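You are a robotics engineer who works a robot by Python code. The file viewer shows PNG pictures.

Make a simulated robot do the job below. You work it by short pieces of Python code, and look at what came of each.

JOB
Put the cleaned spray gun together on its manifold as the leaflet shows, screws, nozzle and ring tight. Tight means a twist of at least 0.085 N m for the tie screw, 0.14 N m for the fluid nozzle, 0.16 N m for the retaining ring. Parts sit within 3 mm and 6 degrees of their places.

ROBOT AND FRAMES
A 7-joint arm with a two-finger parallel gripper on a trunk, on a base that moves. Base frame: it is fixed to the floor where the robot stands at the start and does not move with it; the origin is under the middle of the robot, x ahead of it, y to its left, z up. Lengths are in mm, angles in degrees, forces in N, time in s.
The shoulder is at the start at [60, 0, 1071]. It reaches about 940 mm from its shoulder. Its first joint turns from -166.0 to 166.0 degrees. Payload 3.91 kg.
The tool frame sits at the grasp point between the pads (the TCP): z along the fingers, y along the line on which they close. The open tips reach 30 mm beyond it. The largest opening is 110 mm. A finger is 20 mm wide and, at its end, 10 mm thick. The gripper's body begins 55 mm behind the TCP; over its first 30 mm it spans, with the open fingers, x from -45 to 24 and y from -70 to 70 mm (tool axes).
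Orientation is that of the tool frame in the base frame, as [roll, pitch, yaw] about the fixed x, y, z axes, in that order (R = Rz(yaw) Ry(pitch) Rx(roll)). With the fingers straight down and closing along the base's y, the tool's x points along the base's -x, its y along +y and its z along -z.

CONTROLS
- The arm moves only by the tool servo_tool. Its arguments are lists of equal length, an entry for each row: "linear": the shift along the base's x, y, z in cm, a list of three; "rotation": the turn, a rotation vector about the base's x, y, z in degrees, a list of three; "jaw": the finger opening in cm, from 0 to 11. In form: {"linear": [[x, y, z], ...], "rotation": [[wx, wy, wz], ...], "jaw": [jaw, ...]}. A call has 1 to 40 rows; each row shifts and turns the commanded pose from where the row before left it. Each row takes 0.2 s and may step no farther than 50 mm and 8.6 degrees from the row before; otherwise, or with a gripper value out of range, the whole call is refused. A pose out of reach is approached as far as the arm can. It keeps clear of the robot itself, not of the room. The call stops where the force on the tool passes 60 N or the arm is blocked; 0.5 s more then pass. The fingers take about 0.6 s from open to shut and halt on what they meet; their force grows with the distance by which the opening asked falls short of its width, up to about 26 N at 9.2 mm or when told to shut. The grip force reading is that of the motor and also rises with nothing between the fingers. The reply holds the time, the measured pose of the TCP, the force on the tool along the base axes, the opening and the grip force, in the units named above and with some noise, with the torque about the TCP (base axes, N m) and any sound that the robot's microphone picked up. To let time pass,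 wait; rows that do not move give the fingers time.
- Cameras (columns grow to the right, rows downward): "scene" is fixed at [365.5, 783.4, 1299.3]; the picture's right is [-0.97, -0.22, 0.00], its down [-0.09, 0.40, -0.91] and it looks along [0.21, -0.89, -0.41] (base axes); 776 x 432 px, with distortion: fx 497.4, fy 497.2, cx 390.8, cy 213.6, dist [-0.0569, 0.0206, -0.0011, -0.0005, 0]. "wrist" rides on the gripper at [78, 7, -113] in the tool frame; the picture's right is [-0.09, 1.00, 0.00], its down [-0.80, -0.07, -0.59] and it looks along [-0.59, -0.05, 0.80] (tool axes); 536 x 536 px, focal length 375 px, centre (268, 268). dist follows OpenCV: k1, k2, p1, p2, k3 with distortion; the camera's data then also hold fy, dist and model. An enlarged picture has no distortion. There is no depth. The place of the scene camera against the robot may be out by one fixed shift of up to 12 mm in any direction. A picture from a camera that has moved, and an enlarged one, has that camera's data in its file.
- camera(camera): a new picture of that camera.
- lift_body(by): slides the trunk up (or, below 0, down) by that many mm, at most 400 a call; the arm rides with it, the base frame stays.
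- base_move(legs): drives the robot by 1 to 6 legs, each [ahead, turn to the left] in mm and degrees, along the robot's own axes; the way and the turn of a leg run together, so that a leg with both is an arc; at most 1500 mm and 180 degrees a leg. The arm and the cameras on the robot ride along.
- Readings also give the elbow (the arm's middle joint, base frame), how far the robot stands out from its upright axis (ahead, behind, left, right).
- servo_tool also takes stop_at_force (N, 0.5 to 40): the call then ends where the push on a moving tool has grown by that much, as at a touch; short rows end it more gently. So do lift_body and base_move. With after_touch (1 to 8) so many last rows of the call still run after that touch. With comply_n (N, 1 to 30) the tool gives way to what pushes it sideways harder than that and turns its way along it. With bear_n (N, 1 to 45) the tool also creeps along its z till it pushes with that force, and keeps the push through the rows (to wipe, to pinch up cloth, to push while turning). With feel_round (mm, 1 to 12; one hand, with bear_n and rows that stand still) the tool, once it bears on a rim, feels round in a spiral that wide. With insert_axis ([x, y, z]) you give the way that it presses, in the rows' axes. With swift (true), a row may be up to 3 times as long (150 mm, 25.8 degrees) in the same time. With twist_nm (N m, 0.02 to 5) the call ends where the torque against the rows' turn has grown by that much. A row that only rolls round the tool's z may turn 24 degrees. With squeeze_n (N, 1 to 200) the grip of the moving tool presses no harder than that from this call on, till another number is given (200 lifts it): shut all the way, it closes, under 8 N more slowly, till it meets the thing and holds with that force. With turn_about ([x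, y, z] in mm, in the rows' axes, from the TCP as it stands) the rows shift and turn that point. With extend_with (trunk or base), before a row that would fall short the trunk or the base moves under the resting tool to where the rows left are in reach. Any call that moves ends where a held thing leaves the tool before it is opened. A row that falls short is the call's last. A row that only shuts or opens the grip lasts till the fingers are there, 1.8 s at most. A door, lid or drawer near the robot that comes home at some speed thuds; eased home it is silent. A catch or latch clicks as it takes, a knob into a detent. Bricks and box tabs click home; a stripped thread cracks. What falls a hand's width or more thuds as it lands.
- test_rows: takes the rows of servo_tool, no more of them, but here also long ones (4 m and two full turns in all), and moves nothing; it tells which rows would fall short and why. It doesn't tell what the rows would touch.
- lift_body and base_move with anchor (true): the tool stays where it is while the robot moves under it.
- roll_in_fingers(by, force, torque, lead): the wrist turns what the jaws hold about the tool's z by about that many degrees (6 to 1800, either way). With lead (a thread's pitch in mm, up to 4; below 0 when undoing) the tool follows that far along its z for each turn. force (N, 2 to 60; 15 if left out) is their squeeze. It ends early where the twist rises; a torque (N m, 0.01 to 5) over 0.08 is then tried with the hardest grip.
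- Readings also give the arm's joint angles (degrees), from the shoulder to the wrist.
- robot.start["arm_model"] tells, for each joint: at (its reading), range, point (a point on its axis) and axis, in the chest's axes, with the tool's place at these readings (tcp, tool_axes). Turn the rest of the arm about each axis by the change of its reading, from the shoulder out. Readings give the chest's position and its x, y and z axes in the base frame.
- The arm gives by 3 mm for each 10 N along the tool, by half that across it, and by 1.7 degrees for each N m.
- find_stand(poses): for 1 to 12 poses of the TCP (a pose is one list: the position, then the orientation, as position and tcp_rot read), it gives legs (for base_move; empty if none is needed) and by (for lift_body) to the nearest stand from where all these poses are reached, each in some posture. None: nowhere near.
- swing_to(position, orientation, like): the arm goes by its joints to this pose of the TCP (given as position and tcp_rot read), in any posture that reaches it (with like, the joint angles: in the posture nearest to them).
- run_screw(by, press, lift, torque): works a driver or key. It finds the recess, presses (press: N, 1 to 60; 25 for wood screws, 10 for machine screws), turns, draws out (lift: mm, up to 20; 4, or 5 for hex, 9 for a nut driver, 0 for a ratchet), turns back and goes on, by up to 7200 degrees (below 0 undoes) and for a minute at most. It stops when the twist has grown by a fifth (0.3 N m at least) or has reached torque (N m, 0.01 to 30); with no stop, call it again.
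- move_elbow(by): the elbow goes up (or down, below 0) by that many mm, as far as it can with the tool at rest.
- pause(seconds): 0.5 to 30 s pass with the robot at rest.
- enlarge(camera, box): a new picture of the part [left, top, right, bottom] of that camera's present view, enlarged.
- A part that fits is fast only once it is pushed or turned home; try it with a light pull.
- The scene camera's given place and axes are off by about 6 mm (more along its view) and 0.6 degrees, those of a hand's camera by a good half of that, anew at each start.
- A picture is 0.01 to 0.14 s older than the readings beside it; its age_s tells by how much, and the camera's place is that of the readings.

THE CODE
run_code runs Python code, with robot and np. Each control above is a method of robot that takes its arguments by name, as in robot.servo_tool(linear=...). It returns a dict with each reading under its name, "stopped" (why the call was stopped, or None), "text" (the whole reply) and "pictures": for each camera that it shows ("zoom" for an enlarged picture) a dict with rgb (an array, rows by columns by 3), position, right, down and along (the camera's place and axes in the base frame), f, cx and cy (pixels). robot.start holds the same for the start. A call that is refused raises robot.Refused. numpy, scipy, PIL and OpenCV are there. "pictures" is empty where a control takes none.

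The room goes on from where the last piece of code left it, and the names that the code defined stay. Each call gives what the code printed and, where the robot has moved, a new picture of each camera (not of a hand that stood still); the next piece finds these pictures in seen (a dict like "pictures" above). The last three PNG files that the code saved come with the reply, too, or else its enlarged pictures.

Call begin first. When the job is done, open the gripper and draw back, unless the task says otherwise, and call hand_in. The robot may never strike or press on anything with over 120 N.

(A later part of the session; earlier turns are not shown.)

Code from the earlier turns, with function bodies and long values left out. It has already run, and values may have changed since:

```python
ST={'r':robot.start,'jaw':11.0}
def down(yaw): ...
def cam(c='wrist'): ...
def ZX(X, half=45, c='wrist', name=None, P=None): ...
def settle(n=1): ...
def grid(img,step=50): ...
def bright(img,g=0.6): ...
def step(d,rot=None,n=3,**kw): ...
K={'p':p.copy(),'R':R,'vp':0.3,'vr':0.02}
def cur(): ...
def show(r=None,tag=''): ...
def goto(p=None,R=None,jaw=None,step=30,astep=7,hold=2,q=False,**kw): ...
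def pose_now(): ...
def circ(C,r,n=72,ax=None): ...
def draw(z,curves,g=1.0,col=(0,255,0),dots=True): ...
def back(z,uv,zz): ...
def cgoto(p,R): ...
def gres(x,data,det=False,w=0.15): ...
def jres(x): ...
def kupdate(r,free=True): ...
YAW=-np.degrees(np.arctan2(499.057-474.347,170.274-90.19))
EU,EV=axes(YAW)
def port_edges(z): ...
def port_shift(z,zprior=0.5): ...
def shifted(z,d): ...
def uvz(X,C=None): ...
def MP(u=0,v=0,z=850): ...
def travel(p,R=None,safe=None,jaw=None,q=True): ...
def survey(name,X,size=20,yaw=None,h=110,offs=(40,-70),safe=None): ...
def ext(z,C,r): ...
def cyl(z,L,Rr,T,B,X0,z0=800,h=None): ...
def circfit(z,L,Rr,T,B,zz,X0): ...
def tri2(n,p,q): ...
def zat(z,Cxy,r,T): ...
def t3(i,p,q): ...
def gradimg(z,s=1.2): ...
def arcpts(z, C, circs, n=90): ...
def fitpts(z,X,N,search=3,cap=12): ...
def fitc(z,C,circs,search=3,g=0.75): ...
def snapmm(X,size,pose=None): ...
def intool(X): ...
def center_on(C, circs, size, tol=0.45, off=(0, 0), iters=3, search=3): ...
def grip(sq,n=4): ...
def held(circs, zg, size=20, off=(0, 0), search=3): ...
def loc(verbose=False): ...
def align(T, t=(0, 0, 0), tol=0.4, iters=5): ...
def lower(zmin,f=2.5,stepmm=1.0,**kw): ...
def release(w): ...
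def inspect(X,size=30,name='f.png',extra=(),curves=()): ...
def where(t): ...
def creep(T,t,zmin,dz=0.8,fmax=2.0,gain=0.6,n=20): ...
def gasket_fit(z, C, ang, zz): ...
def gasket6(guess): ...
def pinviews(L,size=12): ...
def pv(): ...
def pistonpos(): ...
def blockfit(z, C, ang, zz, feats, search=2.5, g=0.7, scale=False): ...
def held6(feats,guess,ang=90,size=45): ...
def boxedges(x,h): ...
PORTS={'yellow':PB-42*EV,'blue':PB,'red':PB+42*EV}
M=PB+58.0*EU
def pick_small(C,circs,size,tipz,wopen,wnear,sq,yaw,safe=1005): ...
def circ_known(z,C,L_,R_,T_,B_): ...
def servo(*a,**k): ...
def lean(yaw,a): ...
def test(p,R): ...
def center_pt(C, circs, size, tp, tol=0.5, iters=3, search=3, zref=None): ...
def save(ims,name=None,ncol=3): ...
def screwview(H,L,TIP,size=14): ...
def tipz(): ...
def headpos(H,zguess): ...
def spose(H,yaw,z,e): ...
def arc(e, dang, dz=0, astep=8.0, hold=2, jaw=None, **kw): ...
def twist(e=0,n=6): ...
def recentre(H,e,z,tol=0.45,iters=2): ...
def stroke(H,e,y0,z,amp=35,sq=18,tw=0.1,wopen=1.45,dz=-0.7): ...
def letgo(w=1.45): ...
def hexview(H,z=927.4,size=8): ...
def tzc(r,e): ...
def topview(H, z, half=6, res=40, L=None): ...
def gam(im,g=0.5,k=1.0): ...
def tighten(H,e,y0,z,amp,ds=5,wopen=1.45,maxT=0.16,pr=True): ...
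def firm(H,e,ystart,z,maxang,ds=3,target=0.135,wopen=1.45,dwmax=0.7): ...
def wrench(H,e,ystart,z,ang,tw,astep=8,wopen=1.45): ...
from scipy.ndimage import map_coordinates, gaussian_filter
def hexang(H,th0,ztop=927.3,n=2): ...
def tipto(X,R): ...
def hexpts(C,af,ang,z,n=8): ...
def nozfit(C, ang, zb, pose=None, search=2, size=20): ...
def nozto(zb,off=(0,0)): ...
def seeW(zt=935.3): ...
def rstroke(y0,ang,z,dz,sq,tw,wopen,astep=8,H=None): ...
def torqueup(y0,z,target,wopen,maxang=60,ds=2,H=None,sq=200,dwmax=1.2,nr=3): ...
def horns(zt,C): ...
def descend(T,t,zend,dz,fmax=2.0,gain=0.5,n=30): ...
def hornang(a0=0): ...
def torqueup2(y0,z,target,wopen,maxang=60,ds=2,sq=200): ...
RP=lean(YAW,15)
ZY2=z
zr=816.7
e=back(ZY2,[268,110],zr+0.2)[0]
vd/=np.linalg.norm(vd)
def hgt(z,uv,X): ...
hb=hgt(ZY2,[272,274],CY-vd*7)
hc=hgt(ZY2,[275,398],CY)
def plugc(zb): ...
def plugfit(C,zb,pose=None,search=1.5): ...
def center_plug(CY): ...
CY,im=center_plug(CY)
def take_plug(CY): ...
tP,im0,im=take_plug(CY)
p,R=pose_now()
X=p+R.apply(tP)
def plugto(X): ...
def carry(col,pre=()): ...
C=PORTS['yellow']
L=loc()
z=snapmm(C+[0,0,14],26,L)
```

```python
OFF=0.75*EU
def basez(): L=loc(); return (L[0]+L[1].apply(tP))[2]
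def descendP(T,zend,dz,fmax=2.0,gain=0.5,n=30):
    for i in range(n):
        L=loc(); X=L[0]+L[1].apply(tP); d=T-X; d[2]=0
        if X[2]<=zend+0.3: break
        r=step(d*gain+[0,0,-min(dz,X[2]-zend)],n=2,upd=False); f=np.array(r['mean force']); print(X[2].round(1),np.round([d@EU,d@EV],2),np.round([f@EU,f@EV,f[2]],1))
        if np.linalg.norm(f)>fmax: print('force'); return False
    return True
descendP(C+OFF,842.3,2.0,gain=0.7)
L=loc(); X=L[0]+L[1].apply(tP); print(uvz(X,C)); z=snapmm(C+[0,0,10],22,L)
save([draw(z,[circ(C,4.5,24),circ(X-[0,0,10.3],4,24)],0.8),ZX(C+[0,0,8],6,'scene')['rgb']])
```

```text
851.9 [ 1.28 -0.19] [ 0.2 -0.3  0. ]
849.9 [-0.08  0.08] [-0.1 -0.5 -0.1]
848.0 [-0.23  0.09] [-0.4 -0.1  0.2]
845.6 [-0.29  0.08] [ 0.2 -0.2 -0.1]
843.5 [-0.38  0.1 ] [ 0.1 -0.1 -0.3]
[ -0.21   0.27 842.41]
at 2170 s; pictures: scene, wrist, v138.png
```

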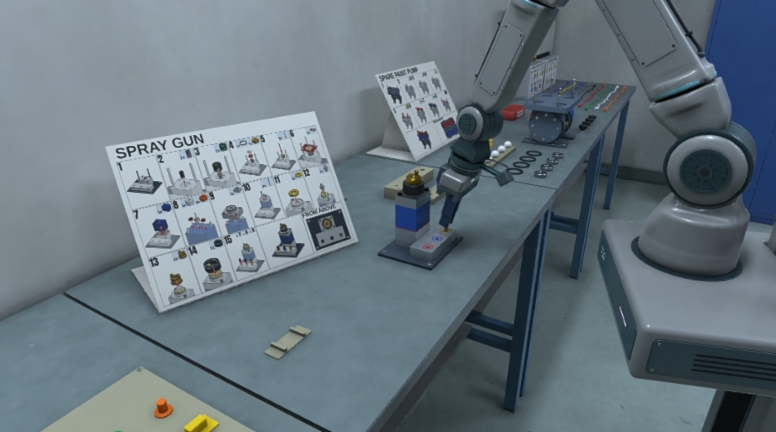

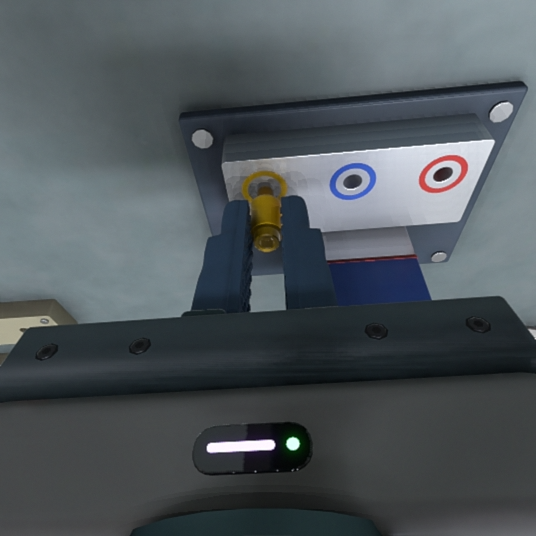

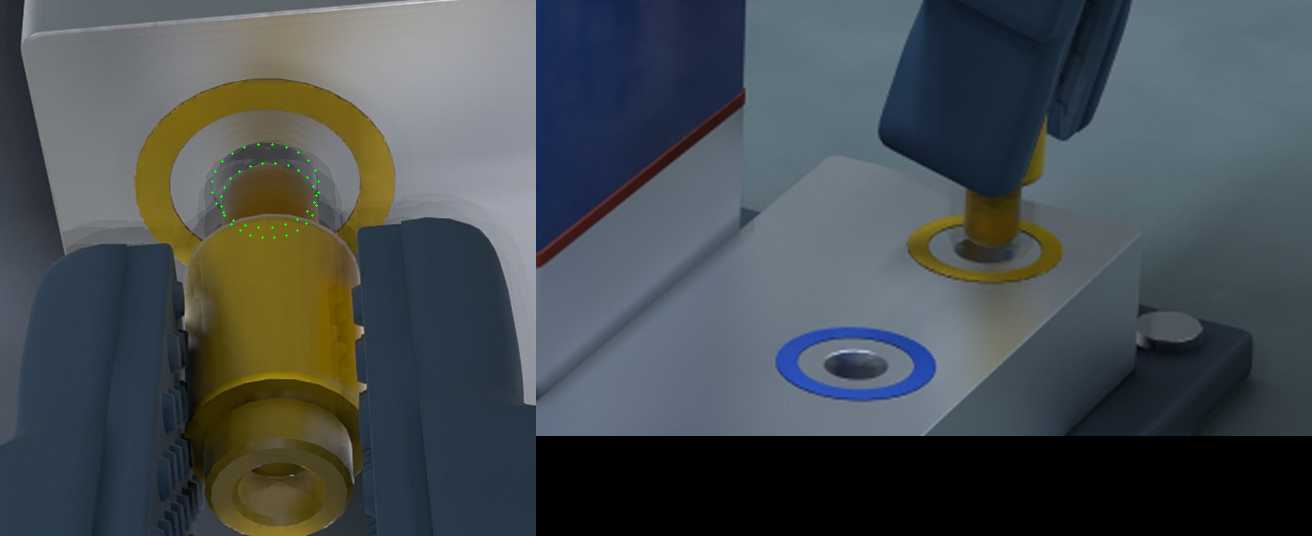

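```python
OFF=0.95*EU
def feed(C,zend=829,dz=0.8,fmax=2.5,n=25):
    for i in range(n):
        L=loc(); X=L[0]+L[1].apply(tP); d=C+OFF-X; d[2]=0
        if X[2]<=zend: return True
        f=np.array(ST['r'].get('mean force',[0,0,0]))
        if X[2]>838.5:
            mv=d*0.6+[0,0,-dz if np.linalg.norm(d)<0.55 or X[2]>842 else -0.15]
        else:
            mv=np.r_[f[:2]*0.12*(np.hypot(*f[:2])>1),-dz]
        r=step(mv,n=3,upd=False); f=np.array(r['mean force']); print(X[2].round(1),np.round([d@EU,d@EV],2),np.round([f@EU,f@EV,f[2]],1))
        if f[2]>fmax: print('force'); return False
step(0.5*EU,upd=False)
feed(C)
L=loc(); X=L[0]+L[1].apply(tP); print(uvz(X,C)); z=snapmm(C+[0,0,10],22,L)
save([draw(z,[circ(C,4.5,24),circ(X,7,24)],0.8),ZX(C+[0,0,8],6,'scene')['rgb']])
```

```text
842.4 [ 1.18 -0.32] [ 0.3 -0.5  0.1]
842.3 [-0.28  0.02] [-0.2 -0.3  0. ]
841.2 [-0.27  0.  ] [-0.  -0.1 -0.4]
840.0 [0.54 0.54] [-0.1 -0.  -0. ]
839.9 [-0.35 -0.01] [-0.  -0.4 -0.4]
840.0 [-0.37 -0.01] [-0.1  0.   0.2]
838.9 [-0.31  0.  ] [0.7 0.  0.3]
837.9 [ 0.47 -0.2 ] [ 0.3  0.2 -0.1]
836.7 [ 0.42 -0.2 ] [-0.4 -0.  -0.1]
836.8 [ 0.43 -0.19] [-0.2  0.1 -0.1]
835.6 [ 0.37 -0.19] [0.1 0.  0.2]
834.6 [ 0.42 -0.17] [0.4 0.  0.3]
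833.5 [ 0.36 -0.17] [-0.2  0.  -0.2]
833.5 [ 0.34 -0.17] [ 0.1  0.4 -0.2]
832.4 [ 0.28 -0.16] [-0.  -0.   0.2]
831.3 [ 0.22 -0.18] [ 0.4 -0.2  0.2]
831.3 [ 0.22 -0.18] [-0.2  0.  -0.2]
   >> heard: snap
830.1 [ 0.15 -0.18] [ 0.3 -0.3  1.4]
829.4 [0.   0.08] [ 0.4 -0.5  3. ]
force
[  0.88  -0.1  829.46]
at 2188 s; pictures: scene, wrist, v139.png
```

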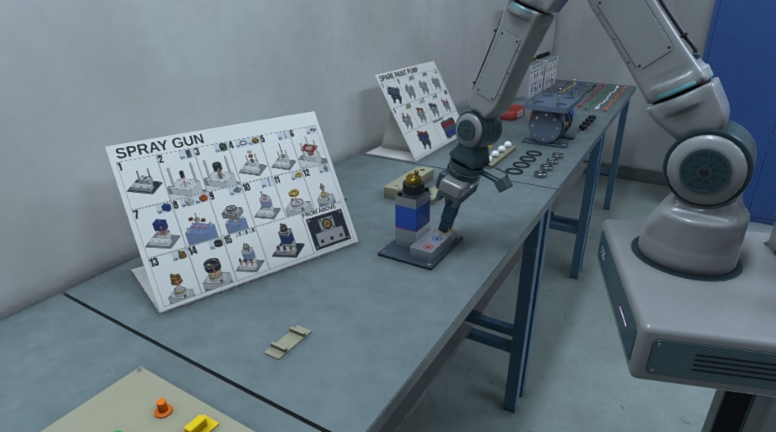

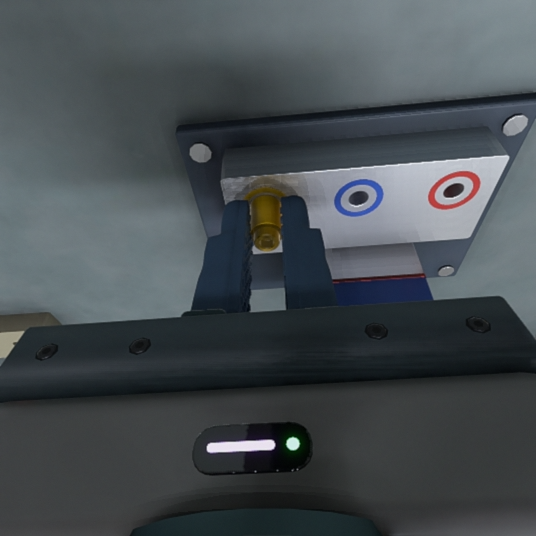

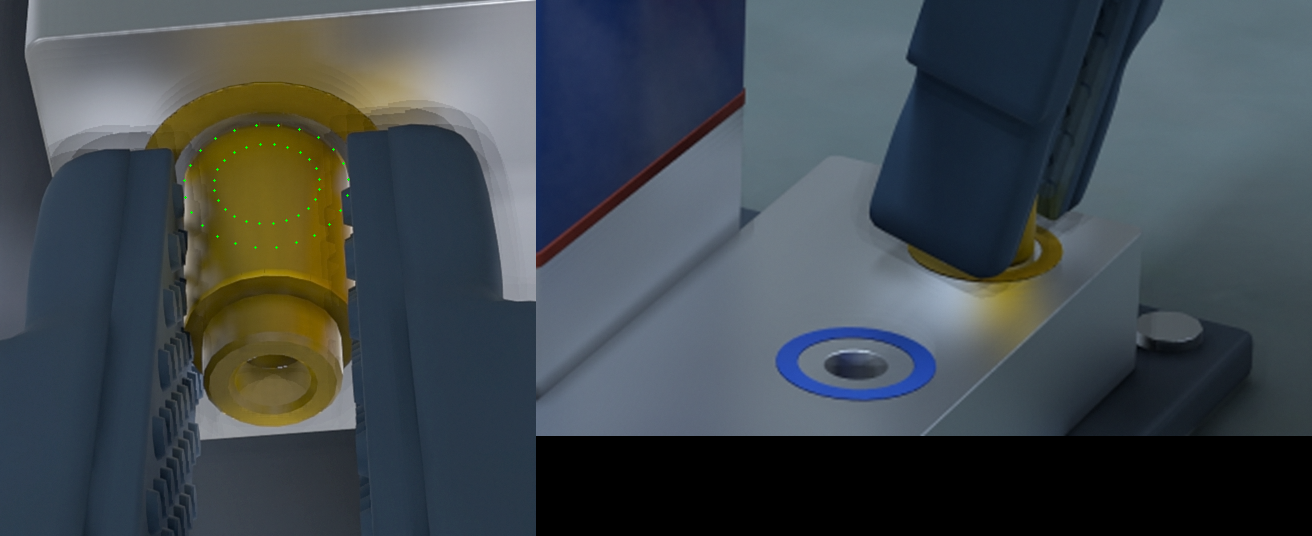

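```python
def finish_plug(C):
    for i in range(3):
        r=step([0,0,-0.8],upd=False); print(' push',r['mean force'],round(basez(),2))
        if r['mean force'][2]>7: break
    for i in range(8):
        r=step([0,0,0.7],upd=False); print(' pull',r['mean force'],round(basez(),2))
        if r['mean force'][2]<-1.8: break
    for i in range(5):
        r=step([0,0,-0.7],upd=False); print(' back',r['mean force'],round(basez(),2))
        if r['mean force'][2]>1.5: break
    release(2.2); print(ST['r']['mean force'])
    r=goto(K['p']+[0,0,8]-2*EU,step=3,q=True,hold=0,stop_at_force=3); assert not r['stopped']
    r=goto(K['p']+[0,0,32]-8*EU,step=8,q=True); settle()
    L=loc(); C1,im,s=plugfit(C,830,pose=L); print('plug at',uvz(C1,C),s)
    return im
im=finish_plug(C)
save([im,ZX(C+[0,0,8],6,'scene')['rgb']])
```

```text
push [-0.16, -0.69, 5.91] 829.48
 push [-0.01, -0.33, 8.43] 829.46
 pull [-0.03, -0.25, 6.2] 829.48
 pull [-0.4, -0.67, 5.18] 829.5
 pull [0.29, -0.17, 2.89] 829.48
 pull [0.1, -0.4, 0.3] 829.49
 pull [0.25, -0.18, -2.53] 829.53
 back [-0.62, 0.33, -0.1] 829.49
 back [-0.41, 0.13, 2.45] 829.49
[-0.03, 0.01, 0.39]
plug at [  0.38  -0.08 830.  ] 10.069494986643663
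at 2201 s; pictures: scene, wrist, v140.png
```

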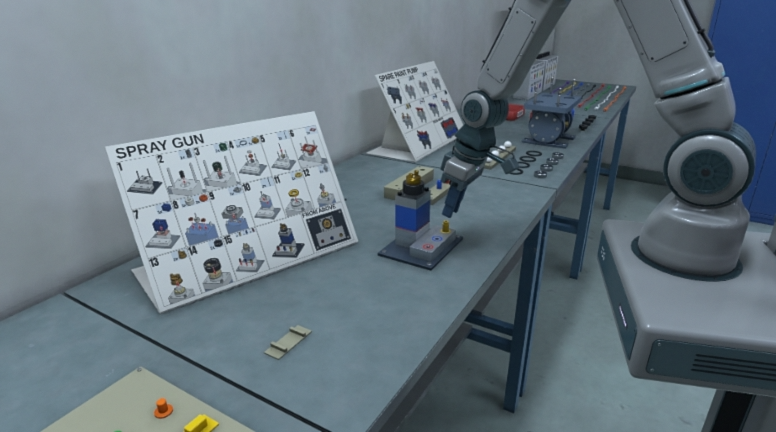

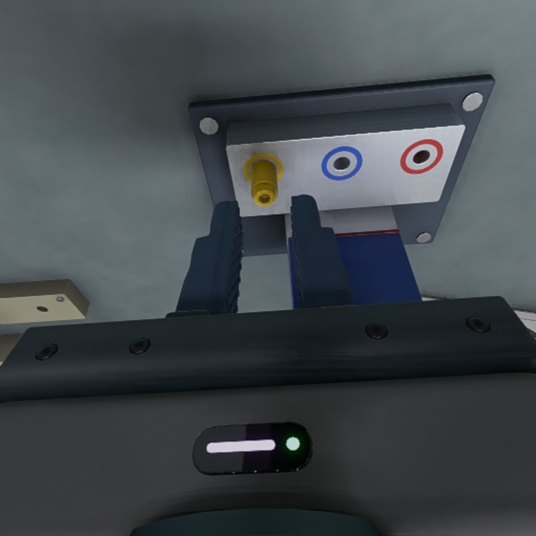

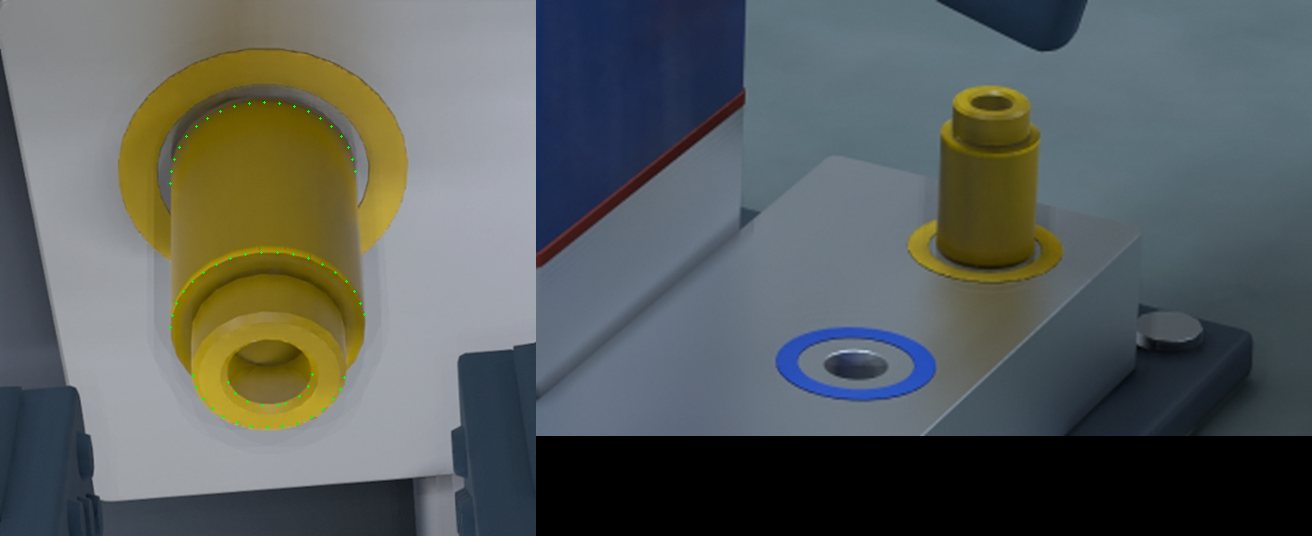

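```python
def fetch(Cg):
    global zr,tP
    p,R=cur(); X=p+R.apply([0,0,30]); w=uvz(X,M)
    for W in [MP(min(w[0],-70),w[1],935),MP(-70,-170,935),np.r_[(Cg-4*EU)[:2],905]]:
        r=goto(tipto(W,RP),RP,jaw=2.6,q=True,hold=0); assert not r['stopped']
    r=goto(tipto(np.r_[(Cg-4*EU)[:2],858],RP),RP,jaw=2.6,q=True); settle()
    zr=816.7
    C1,im,s=plugfit(Cg,zr,search=3); print('seen',C1,s)
    r=goto(tipto(C1+1.5*EU+[0,0,8],RP),RP,jaw=2.3,step=6,q=True,stop_at_force=2); settle(); assert not r['stopped']
    lower(tipto(C1+[0,0,-4],RP)[2],2,0.7)
    zt=(K['p']+K['R'].apply([0,0,30]))[2]; print('tip centre z at touch',zt); zr=zt-2.55
    step([0,0,3.0],upd=False)
    C1[2]=zr; C1,im,s=plugfit(C1,zr,search=3)
    C1,im=center_plug(C1)
    tP,im0,im1=take_plug(C1)
    return im0,im1
im0,im1=fetch(np.array([529.8,-458.8,816.7]))
assert im1 is not None
C=PORTS['blue']; OFF=0.6*EU
L=carry('blue')
descendP(C+OFF,842.5,2.0,gain=0.7)
L=loc(); X=L[0]+L[1].apply(tP); print(uvz(X,C)); z=snapmm(C+[0,0,10],22,L)
save([im1,draw(z,[circ(C,4.5,24),circ(X-[0,0,10.3],4,24)],0.8),ZX(C+[0,0,8],6,'scene')['rgb']])
```

```text
seen [ 529.65 -457.98  816.7 ] 8.991904612789623
lower TOUCH t 2212.4 p [522.6, -455.9, 847.6] K [ 523.8 -455.9  848. ] yaw -17.2 tilt(14.1,-4.3) F [0.4, -0.09, 0.47] T [-0.01, 0.03, -0.02] w 22.9 g 0.1 
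tip centre z at touch 819.0382682969199
  in tool [ 0.14 -0.09 24.32] score 7.4
grip t 2216.2 p [524.2, -456.5, 850.7] K [ 523.8 -455.9  851. ] yaw -17.2 tilt(14.1,-4.3) F [-0.27, -0.1, 0.16] T [0.01, -0.03, 0.03] w 13.2 g 18.9 
[-0.27, -0.1, 0.16]
t [ 2.712 -0.126 35.02 ]
0 [-0.18, -0.22, -0.11] 13.2
1 [-0.12, 0.29, -0.11] 13.2
2 [0.43, 0.32, 0.07] 13.2
3 [-0.25, -0.01, 0.21] 13.2
4 [-0.18, 0.01, -0.04] 13.2
5 [0.28, -0.33, -0.01] 13.2
6 [-0.18, 0.47, -0.46] 13.2
t after [ 2.701 -0.164 35.023] 7.012256617947271
 t 2230.2 p [481.4, -126.9, 885.8] K [ 480.8 -127.8  886.3] yaw -17.2 tilt(14.3,-4.4) F [0.03, 0.06, 0.08] T [-0.01, 0.02, 0.03] w 13.2 g 18.8 
  loc [-0.05 -0.02 -0.47  1.45  0.01] 2 0.027
  err uv [-0.08 -0.4 ] z 885.8 yaw 0.02
  loc [ 0.18  0.34 -0.48  1.45  0.02] 2 0.028
  err uv [-0.11 -0.41] z 885.8 yaw 0.03
  loc [ 0.41  0.7  -0.49  1.45  0.02] 2 0.031
  err uv [-0.12 -0.41] z 885.8 yaw 0.03
  loc [ 0.57  0.95 -0.48  1.45  0.02] 2 0.031
  err uv [-0.11 -0.41] z 885.8 yaw 0.02
851.3 [ 0.49 -0.41] [-0.3 -0.   0.1]
850.0 [-0.18  0.37] [ 0.1  0.1 -0.1]
847.7 [-0.02  0.33] [-0.1 -0.5  0.2]
845.6 [-0.11  0.28] [-0.3  0.1 -0.1]
843.5 [ 0.28 -0.67] [ 0.  -0.6  0.2]
[  0.78  -0.15 842.75]
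at 2236 s; pictures: scene, wrist, v141.png
```

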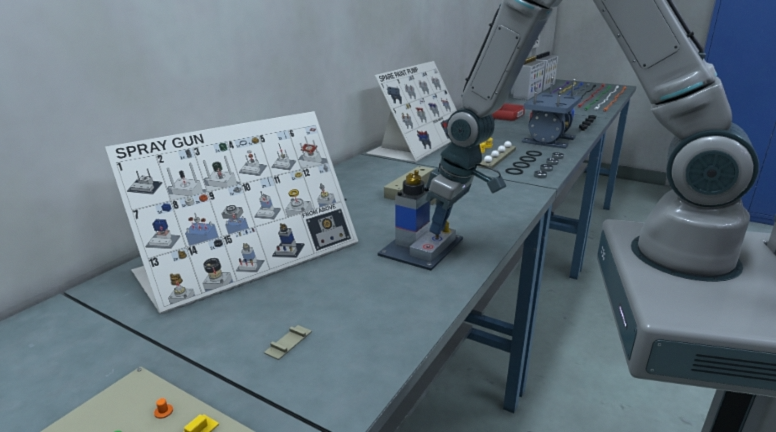

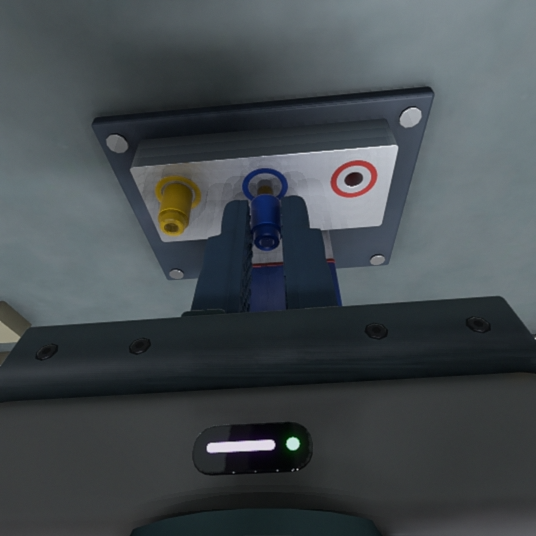

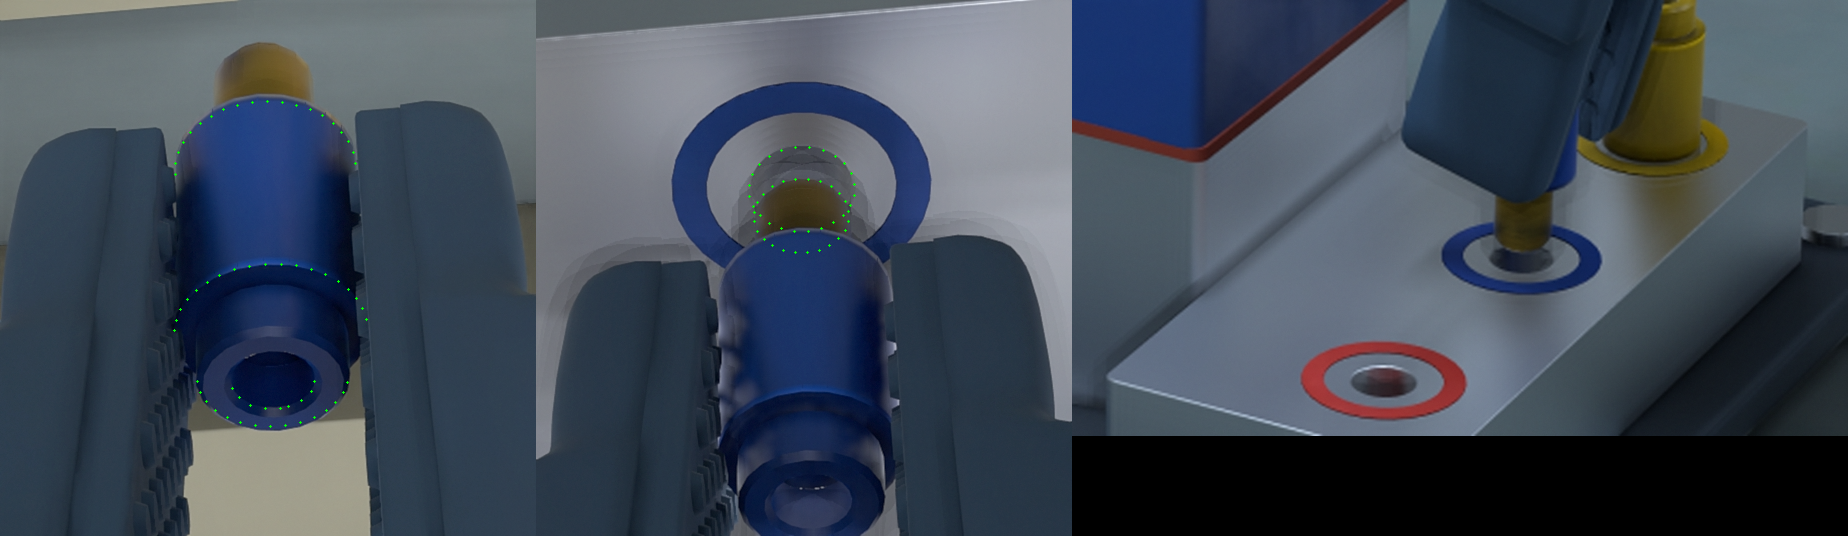

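```python
OFF=0.8*EU
feed(C)
L=loc(); X=L[0]+L[1].apply(tP); print(uvz(X,C))
s1=ZX(MP(-30,0,930),32,'scene')['rgb']
if X[2]<830.6:
    im=finish_plug(C)
save([im,ZX(C+[0,0,8],6,'scene')['rgb'][:,150:700],s1])
```

```text
842.8 [0.01 0.16] [-0.3  0.3 -0.1]
842.4 [-0.08  0.18] [-0.3 -0.5 -0.1]
841.3 [-0.19  0.12] [ 0.  -0.3  0.3]
840.1 [-0.23  0.07] [ 0.2 -0.5 -0. ]
840.1 [ 1.08 -0.32] [0.2 0.3 0. ]
840.0 [-0.4  -0.01] [-0.1  0.1 -0. ]
838.9 [-0.31 -0.06] [ 0.7  0.1 -0.1]
837.7 [0.37 0.39] [ 0.4 -0.4 -0.3]
837.6 [0.28 0.35] [ 0.1  0.2 -0. ]
836.8 [0.69 0.42] [-0.1 -0.   0.1]
835.7 [0.64 0.38] [ 0.2  0.2 -0.2]
835.7 [0.56 0.37] [ 0.1  0.1 -0. ]
834.5 [0.54 0.32] [0.  0.1 0.2]
833.5 [0.51 0.28] [-0.   0.4 -0.2]
832.4 [0.48 0.24] [-0.3 -0.2  0.3]
832.3 [0.47 0.21] [-0.   0.3 -0.2]
831.2 [0.42 0.18] [-0.3 -0.1  0.1]
830.2 [0.33 0.14] [ 0.   0.1 -0.2]
   >> heard: snap
830.1 [0.39 0.13] [ 0.1 -0.4  2.6]
force
[  0.48  -0.26 830.01]
 push [-0.62, -0.13, 5.67] 830.03
 push [-0.65, -0.2, 7.86] 829.96
 pull [-0.27, 0.37, 5.32] 829.99
 pull [-0.44, 0.49, 4.93] 830.04
 pull [-0.19, 0.2, 2.77] 830.04
 pull [2.26, 0.54, 2.6] 830.16
 pull [2.75, 0.62, 0.32] 830.18
 pull [2.88, 0.74, -2.21] 830.17
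 back [2.53, 0.56, 0.12] 830.17
 back [0.66, 0.3, 0.59] 830.04
 back [0.02, -0.15, 2.92] 830.06
[-0.3, -0.1, 0.44]
plug at [  0.45  -0.17 830.  ] 8.050845282135926
at 2268 s; pictures: scene, wrist, v142.png
```

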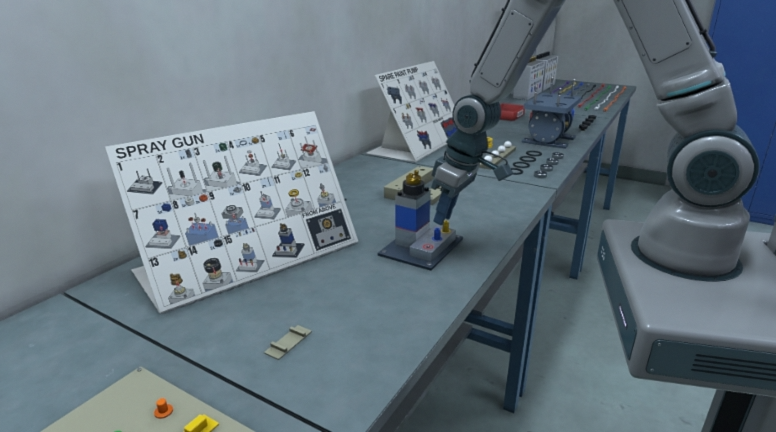

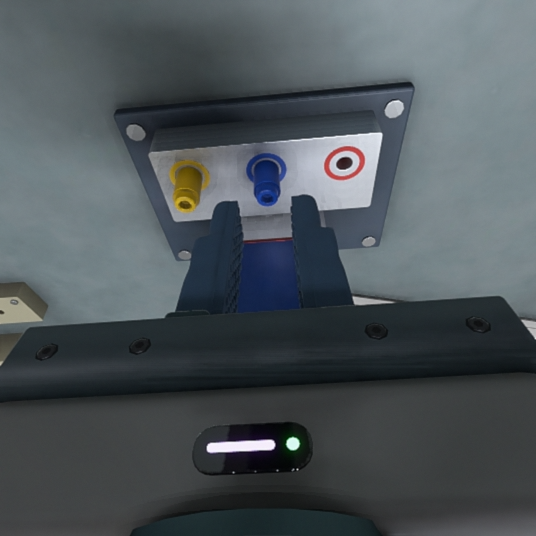

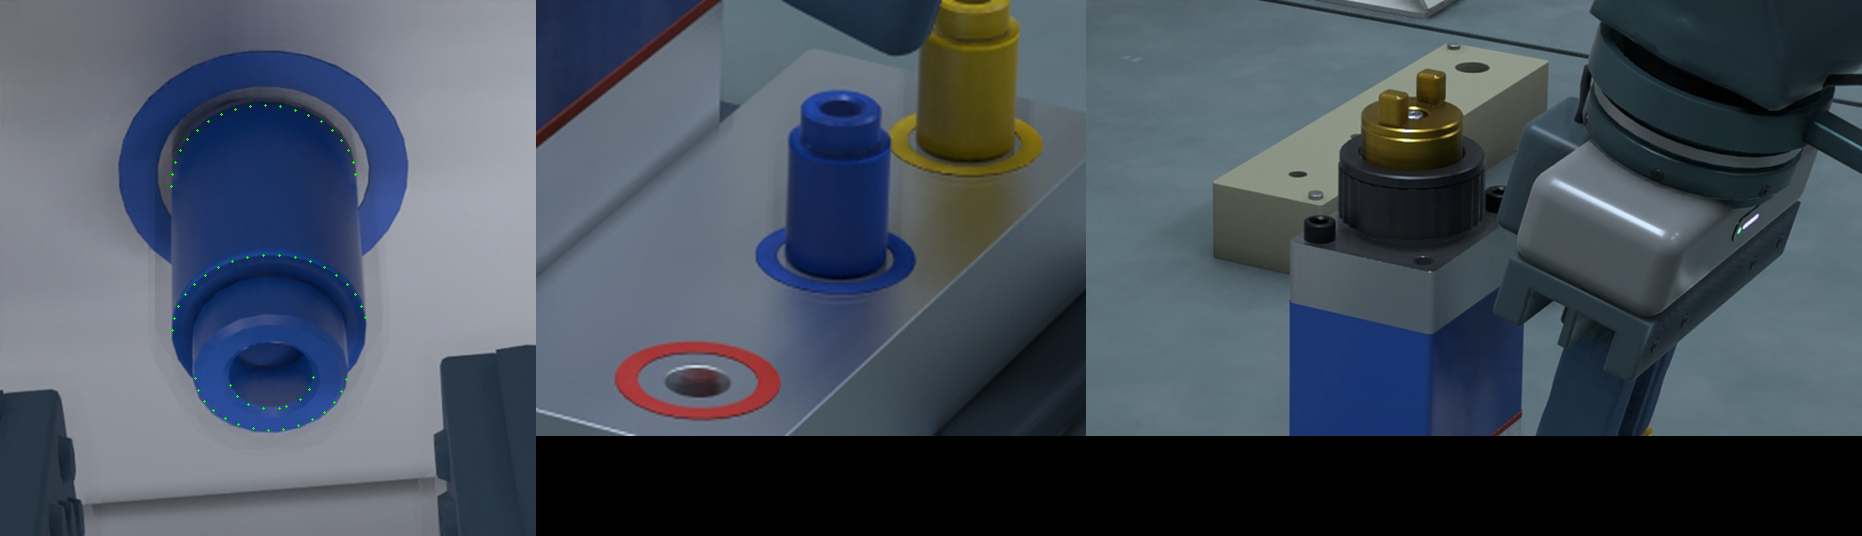

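```python
if '_loc0' not in globals(): _loc0=loc
LOFF=[np.zeros(3)]
def loc(verbose=False):
    L=_loc0(verbose); p,R=pose_now()
    if L is not None and np.abs(L[0]-p).max()<3: LOFF[0]=L[0]-p; return L
    print('   (by reckoning)'); return p+LOFF[0],R
im0,im1=fetch(np.array([515.0,-505.8,816.7]))
assert im1 is not None
C=PORTS['red']; OFF=0.6*EU
L=carry('red')
descendP(C+OFF,842.5,2.0,gain=0.7)
L=loc(); X=L[0]+L[1].apply(tP); print(uvz(X,C)); z=snapmm(C+[0,0,10],22,L)
save([im1,draw(z,[circ(C,4.5,24),circ(X-[0,0,10.3],4,24)],0.8),ZX(C+[0,0,8],6,'scene')['rgb']])
```

```text
seen [ 514.51 -505.8   816.7 ] 8.795795108785631
lower TOUCH t 2280.4 p [508.7, -502.8, 847.9] K [ 509.  -503.9  848.1] yaw -17.2 tilt(14.4,-4.4) F [0.01, 0.13, 0.92] T [-0.05, -0.03, -0.04] w 22.7 g 0.1 
tip centre z at touch 819.1725725463864
  in tool [-0.03 -0.39 24.36] score 7.4
grip t 2284.2 p [509.6, -504.3, 850.4] K [ 509.  -503.9  851.1] yaw -17.1 tilt(13.7,-4.4) F [-0.04, -0.01, 0.34] T [0.01, 0.02, 0.02] w 12.9 g 18.1 
[-0.04, -0.01, 0.34]
t [ 2.712 -0.15  35.018]
0 [-0.61, 0.38, -0.14] 12.9
1 [-0.01, -0.35, -0.13] 12.9
2 [-0.04, -0.24, 0.02] 12.9
3 [-0.41, 0.26, 0.27] 12.9
4 [0.1, 0.13, -0.09] 12.9
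5 [-0.33, -0.11, -0.23] 12.9
6 [-0.19, 0.34, 0.26] 12.9
t after [ 2.76  -0.124 35.005] 7.562029302993263
 t 2299.4 p [492.7, -88.6, 888.1] K [493.2 -88.3 887.1] yaw -16.7 tilt(14.4,-4.4) F [-0.2, -0.18, -0.22] T [-0.01, -0.01, -0.02] w 12.9 g 19.3 
  loc [-0.74  0.03  0.07  1.46 -0.  ] 1 0.017
  err uv [0.39 0.28] z 887.2 yaw 0.24
  loc [-1.13 -0.13  0.    1.46 -0.  ] 1 0.019
  err uv [0.33 0.27] z 887.1 yaw 0.24
  loc [-0.6  -0.   -0.08  1.46  0.  ] 1 0.017
  err uv [-0.47 -0.28] z 887.1 yaw 0.24
  loc [-1.1  -0.14 -1.24  1.46  0.  ] 1 0.014
  err uv [0.3  0.19] z 885.9 yaw 0.24
851.4 [0.91 0.19] [-0.2  0.1  0.1]
850.2 [0.81 0.09] [0.1 0.1 0.1]
848.0 [-0.5   0.43] [-0.4  0.4 -0.8]
845.9 [-0.08 -0.54] [ 0.2 -0.1 -0.2]
843.8 [ 0.71 -0.04] [ 0.4 -0.3 -0.3]
[  1.31  -0.26 842.53]
at 2306 s; pictures: scene, wrist, v143.png
```

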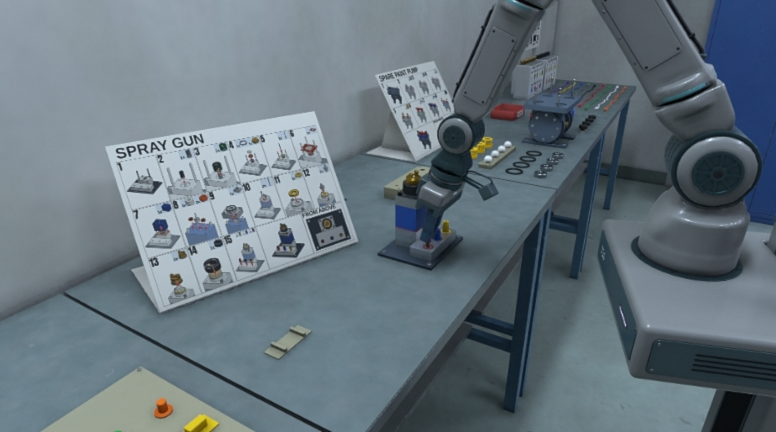

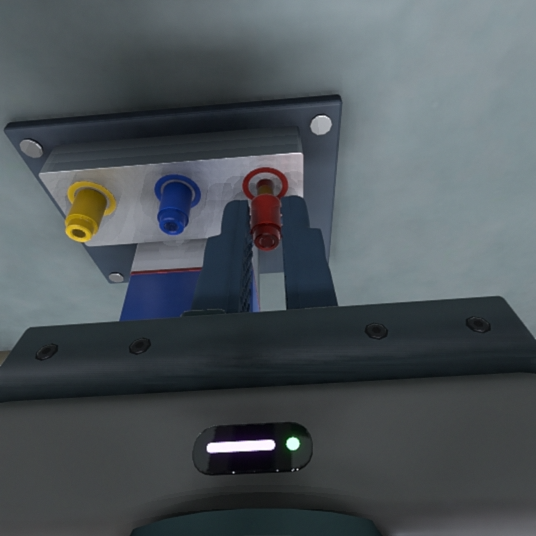

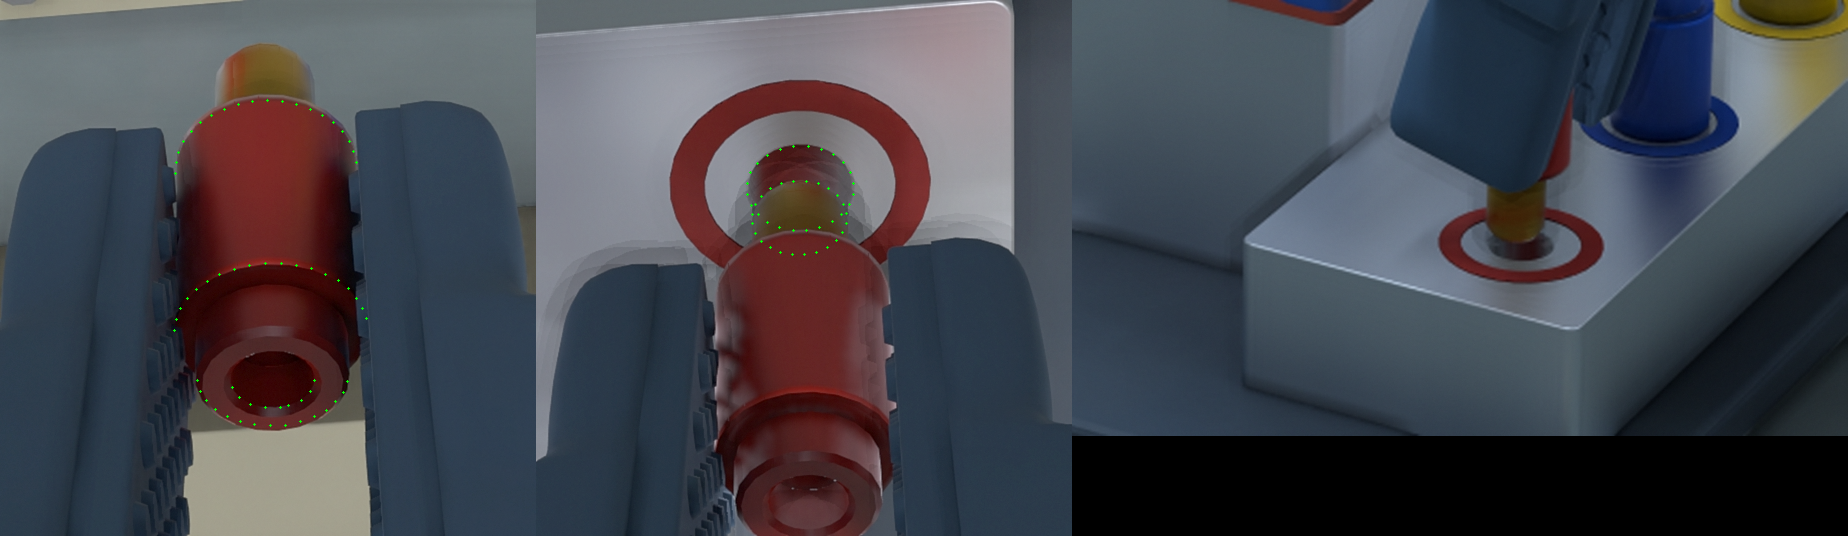

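```python
OFF=0.35*EU
feed(C,zend=828)
L=loc(); X=L[0]+L[1].apply(tP); print(uvz(X,C))
z=snapmm(C+[0,0,10],22,L)
save([z['rgb'],ZX(C+[0,0,8],6,'scene')['rgb']])
```

```text
842.5 [-0.97  0.26] [ 0.1  0.2 -0.2]
841.6 [-0.31 -0.66] [-0.  -0.  -0.1]
841.6 [-0.35 -0.68] [-0.2 -0.  -0.3]
841.4 [-0.13  0.62] [ 0.3  0.  -0.4]
841.4 [-0.12  0.64] [-0.2  0.2  0.4]
841.3 [ 0.38 -0.28] [-0.2 -0.1 -0.3]
841.3 [ 0.35 -0.28] [ 0.3  0.1 -0.1]
839.9 [-0.29  0.52] [-0.3  0.   0. ]
840.1 [-0.22  0.45] [ 0.1 -0.5 -0.2]
839.0 [ 0.2 -0.3] [-0.1 -0.5 -0.4]
838.7 [-0.  -0.3] [ 0.1 -0.3  0.1]
837.6 [ 0.07 -0.29] [-0.2 -0.4 -0.3]
836.7 [ 0.18 -0.29] [ 0.1 -0.   0.1]
836.3 [-0.14 -0.27] [ 0.2 -0.3  0.2]
no ports seen
   (by reckoning)
835.5 [-0.14 -0.27] [ 0.5  0.  -0.2]
no ports seen
   (by reckoning)
834.7 [-0.14 -0.27] [-0.1  0.2 -0.1]
no ports seen
   (by reckoning)
833.9 [-0.14 -0.27] [ 0.  -0.2 -0.1]
no ports seen
   (by reckoning)
833.1 [-0.14 -0.27] [-0.3 -0.1  0.3]
no ports seen
   (by reckoning)
832.3 [-0.14 -0.27] [ 0.1 -0.1 -0.2]
no ports seen
   (by reckoning)
831.5 [-0.14 -0.27] [-0.  -0.3 -0.2]
no ports seen
   (by reckoning)
   >> heard: snap
830.7 [-0.14 -0.27] [-0.3 -0.9  2.4]
no ports seen
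   (by reckoning)
829.9 [-0.14 -0.27] [-0.2 -0.5  2.9]
force
no ports seen
   (by reckoning)
[  0.49   0.27 829.13]
at 2325 s; pictures: scene, wrist, v144.png
```

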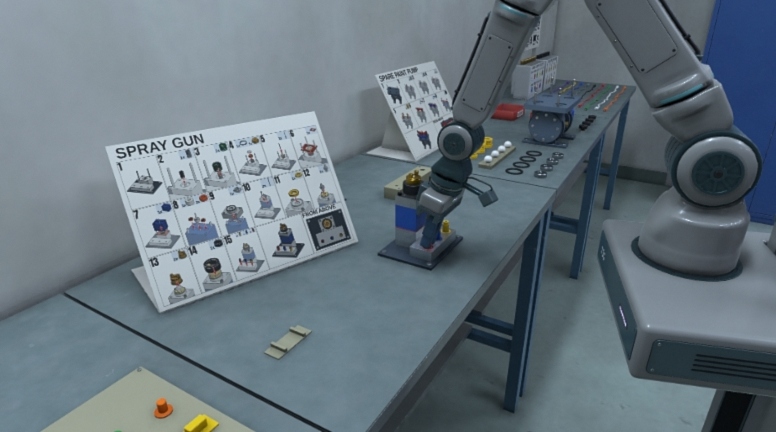

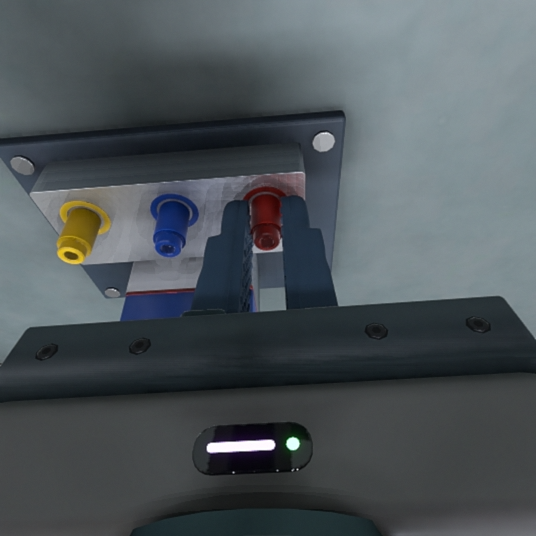

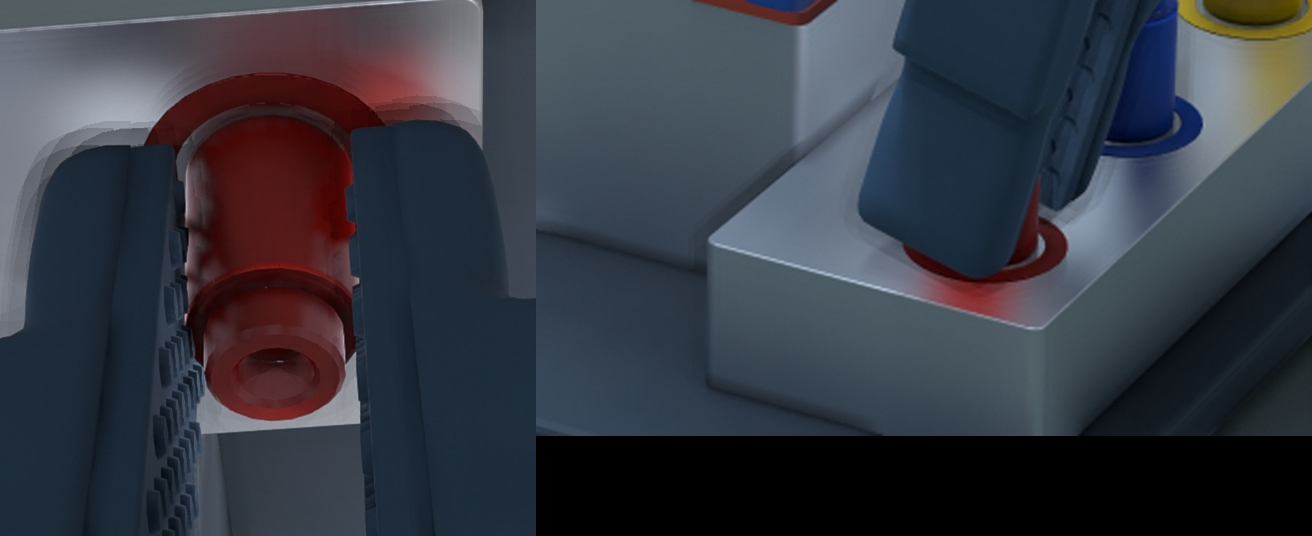

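```python
im=finish_plug(C)
p,R=cur(); X=p+R.apply([0,0,30]); w=uvz(X,M)
goto(tipto(MP(-85,w[1],960),RP),RP,q=True,hold=0)
goto(tipto(MP(-85,0,1040),RP),RP,jaw=8,q=True,hold=0)
goto(MP(10,0,1070),down(YAW),jaw=8,q=True); settle()
P=cam(); za=ZX(MP(-25,0,900),95,'wrist',P=P)
z=snapmm(np.r_[M[:2],950],40)
save([za['rgb'],bright(z['rgb'],0.8)])
save([ZX(MP(-25,0,880),52,'scene')['rgb'],robot.enlarge(camera='scene',box=[250,205,360,280])['pictures']['zoom']['rgb']])
```

```text
no ports seen
   (by reckoning)
 push [-0.32, -0.27, 5.74] 828.33
no ports seen
   (by reckoning)
 push [-0.85, 0.11, 8.43] 827.53
no ports seen
   (by reckoning)
 pull [-0.47, -0.13, 7.88] 828.23
no ports seen
   (by reckoning)
 pull [-0.26, -0.33, 5.3] 828.93
no ports seen
   (by reckoning)
 pull [0.07, -0.34, 2.22] 829.63
no ports seen
   (by reckoning)
 pull [0.09, -0.25, 0.45] 830.33
no ports seen
   (by reckoning)
 pull [0.0, 0.04, 0.67] 831.03
no ports seen
   (by reckoning)
 pull [-0.23, -0.17, -3.0] 831.73
no ports seen
   (by reckoning)
 back [-0.59, -0.04, -0.38] 831.03
no ports seen
   (by reckoning)
 back [-0.42, -0.27, 0.22] 830.33
no ports seen
   (by reckoning)
 back [-0.19, -0.23, 2.84] 829.63
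[0.18, 0.1, 0.33]
no ports seen
   (by reckoning)
plug at [  0.86   0.27 830.  ] 8.541488998028296
at 2344 s; pictures: scene, wrist, v145.png, v146.png
```

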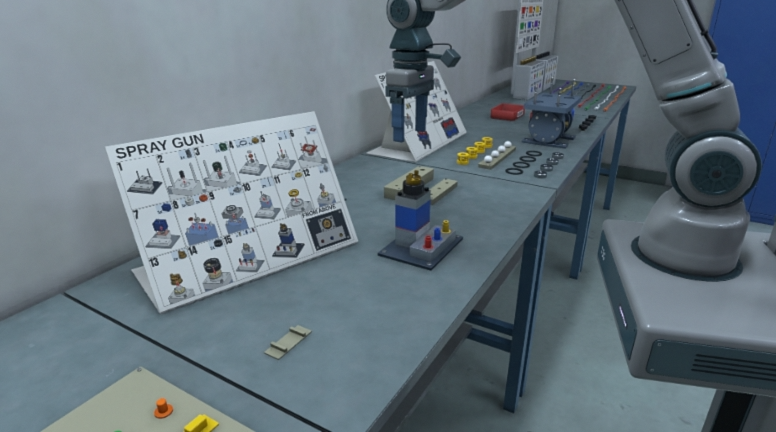

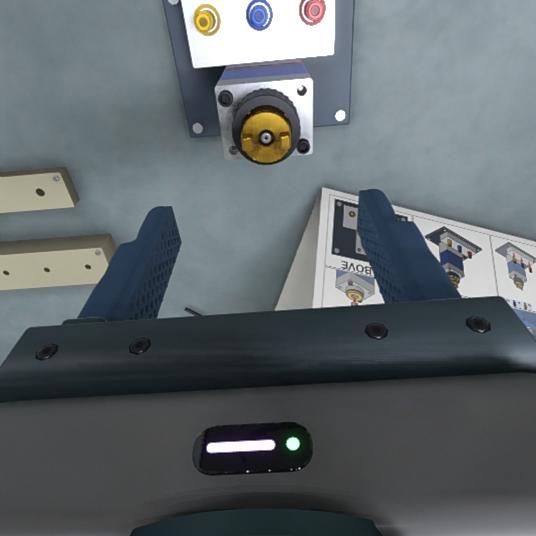

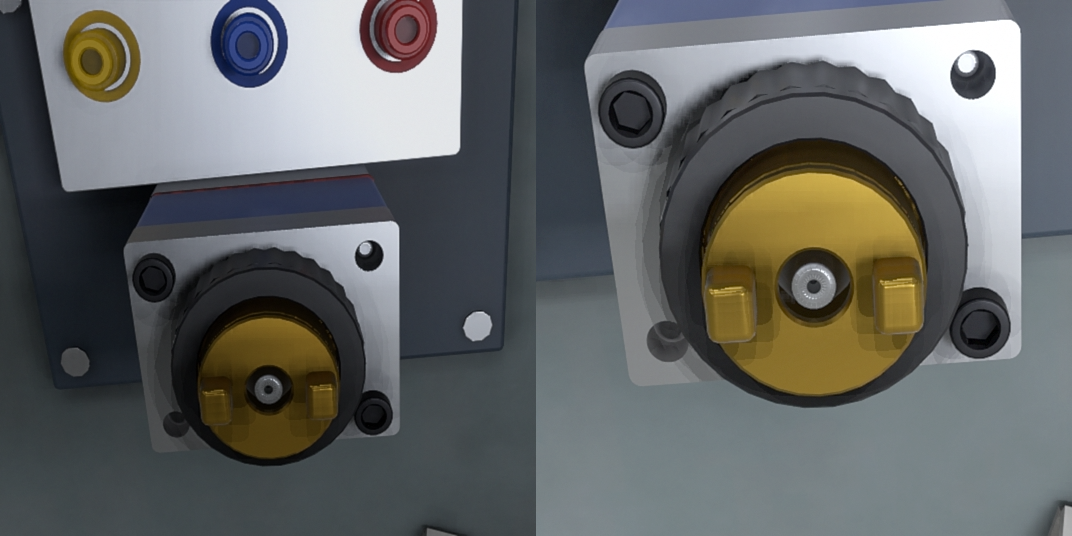

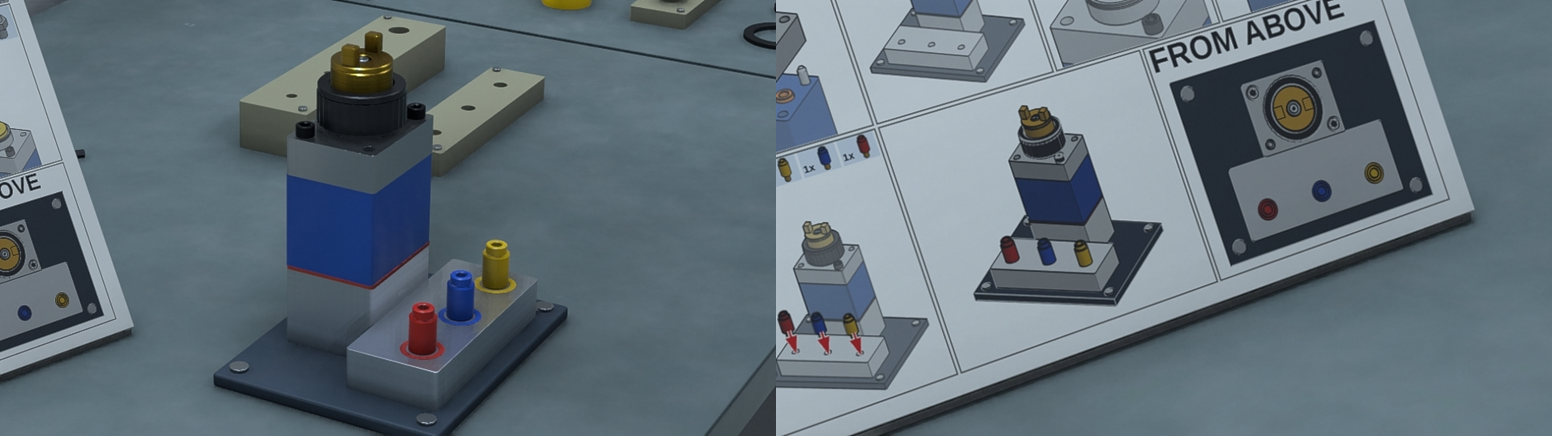

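```python
goto(MP(-110,0,1120),down(YAW),jaw=8,q=True); settle(); show()
robot.pause(seconds=2)
now=cam('scene')['rgb']; st0=robot.start['pictures']['scene']['rgb']
df=np.abs(gaussian_filter(now.astype(float),(1,1,0))-gaussian_filter(st0.astype(float),(1,1,0))).max(2)
save([st0,now]); save([np.repeat(np.clip(df*5,0,255).astype(np.uint8)[...,None],3,2),ZX(MP(-25,0,880),52,'scene')['rgb']])
```

```text
t 2346.1 p [437.5, -115.4, 1118.7] K [ 437.3 -114.9 1119.5] yaw -17.1 tilt(0.1,0.1) F [0.2, 0.13, -0.15] T [-0.01, 0.01, -0.04] w 80.2 g 0.0
at 2348 s; pictures: scene, wrist, v147.png, v148.png
```

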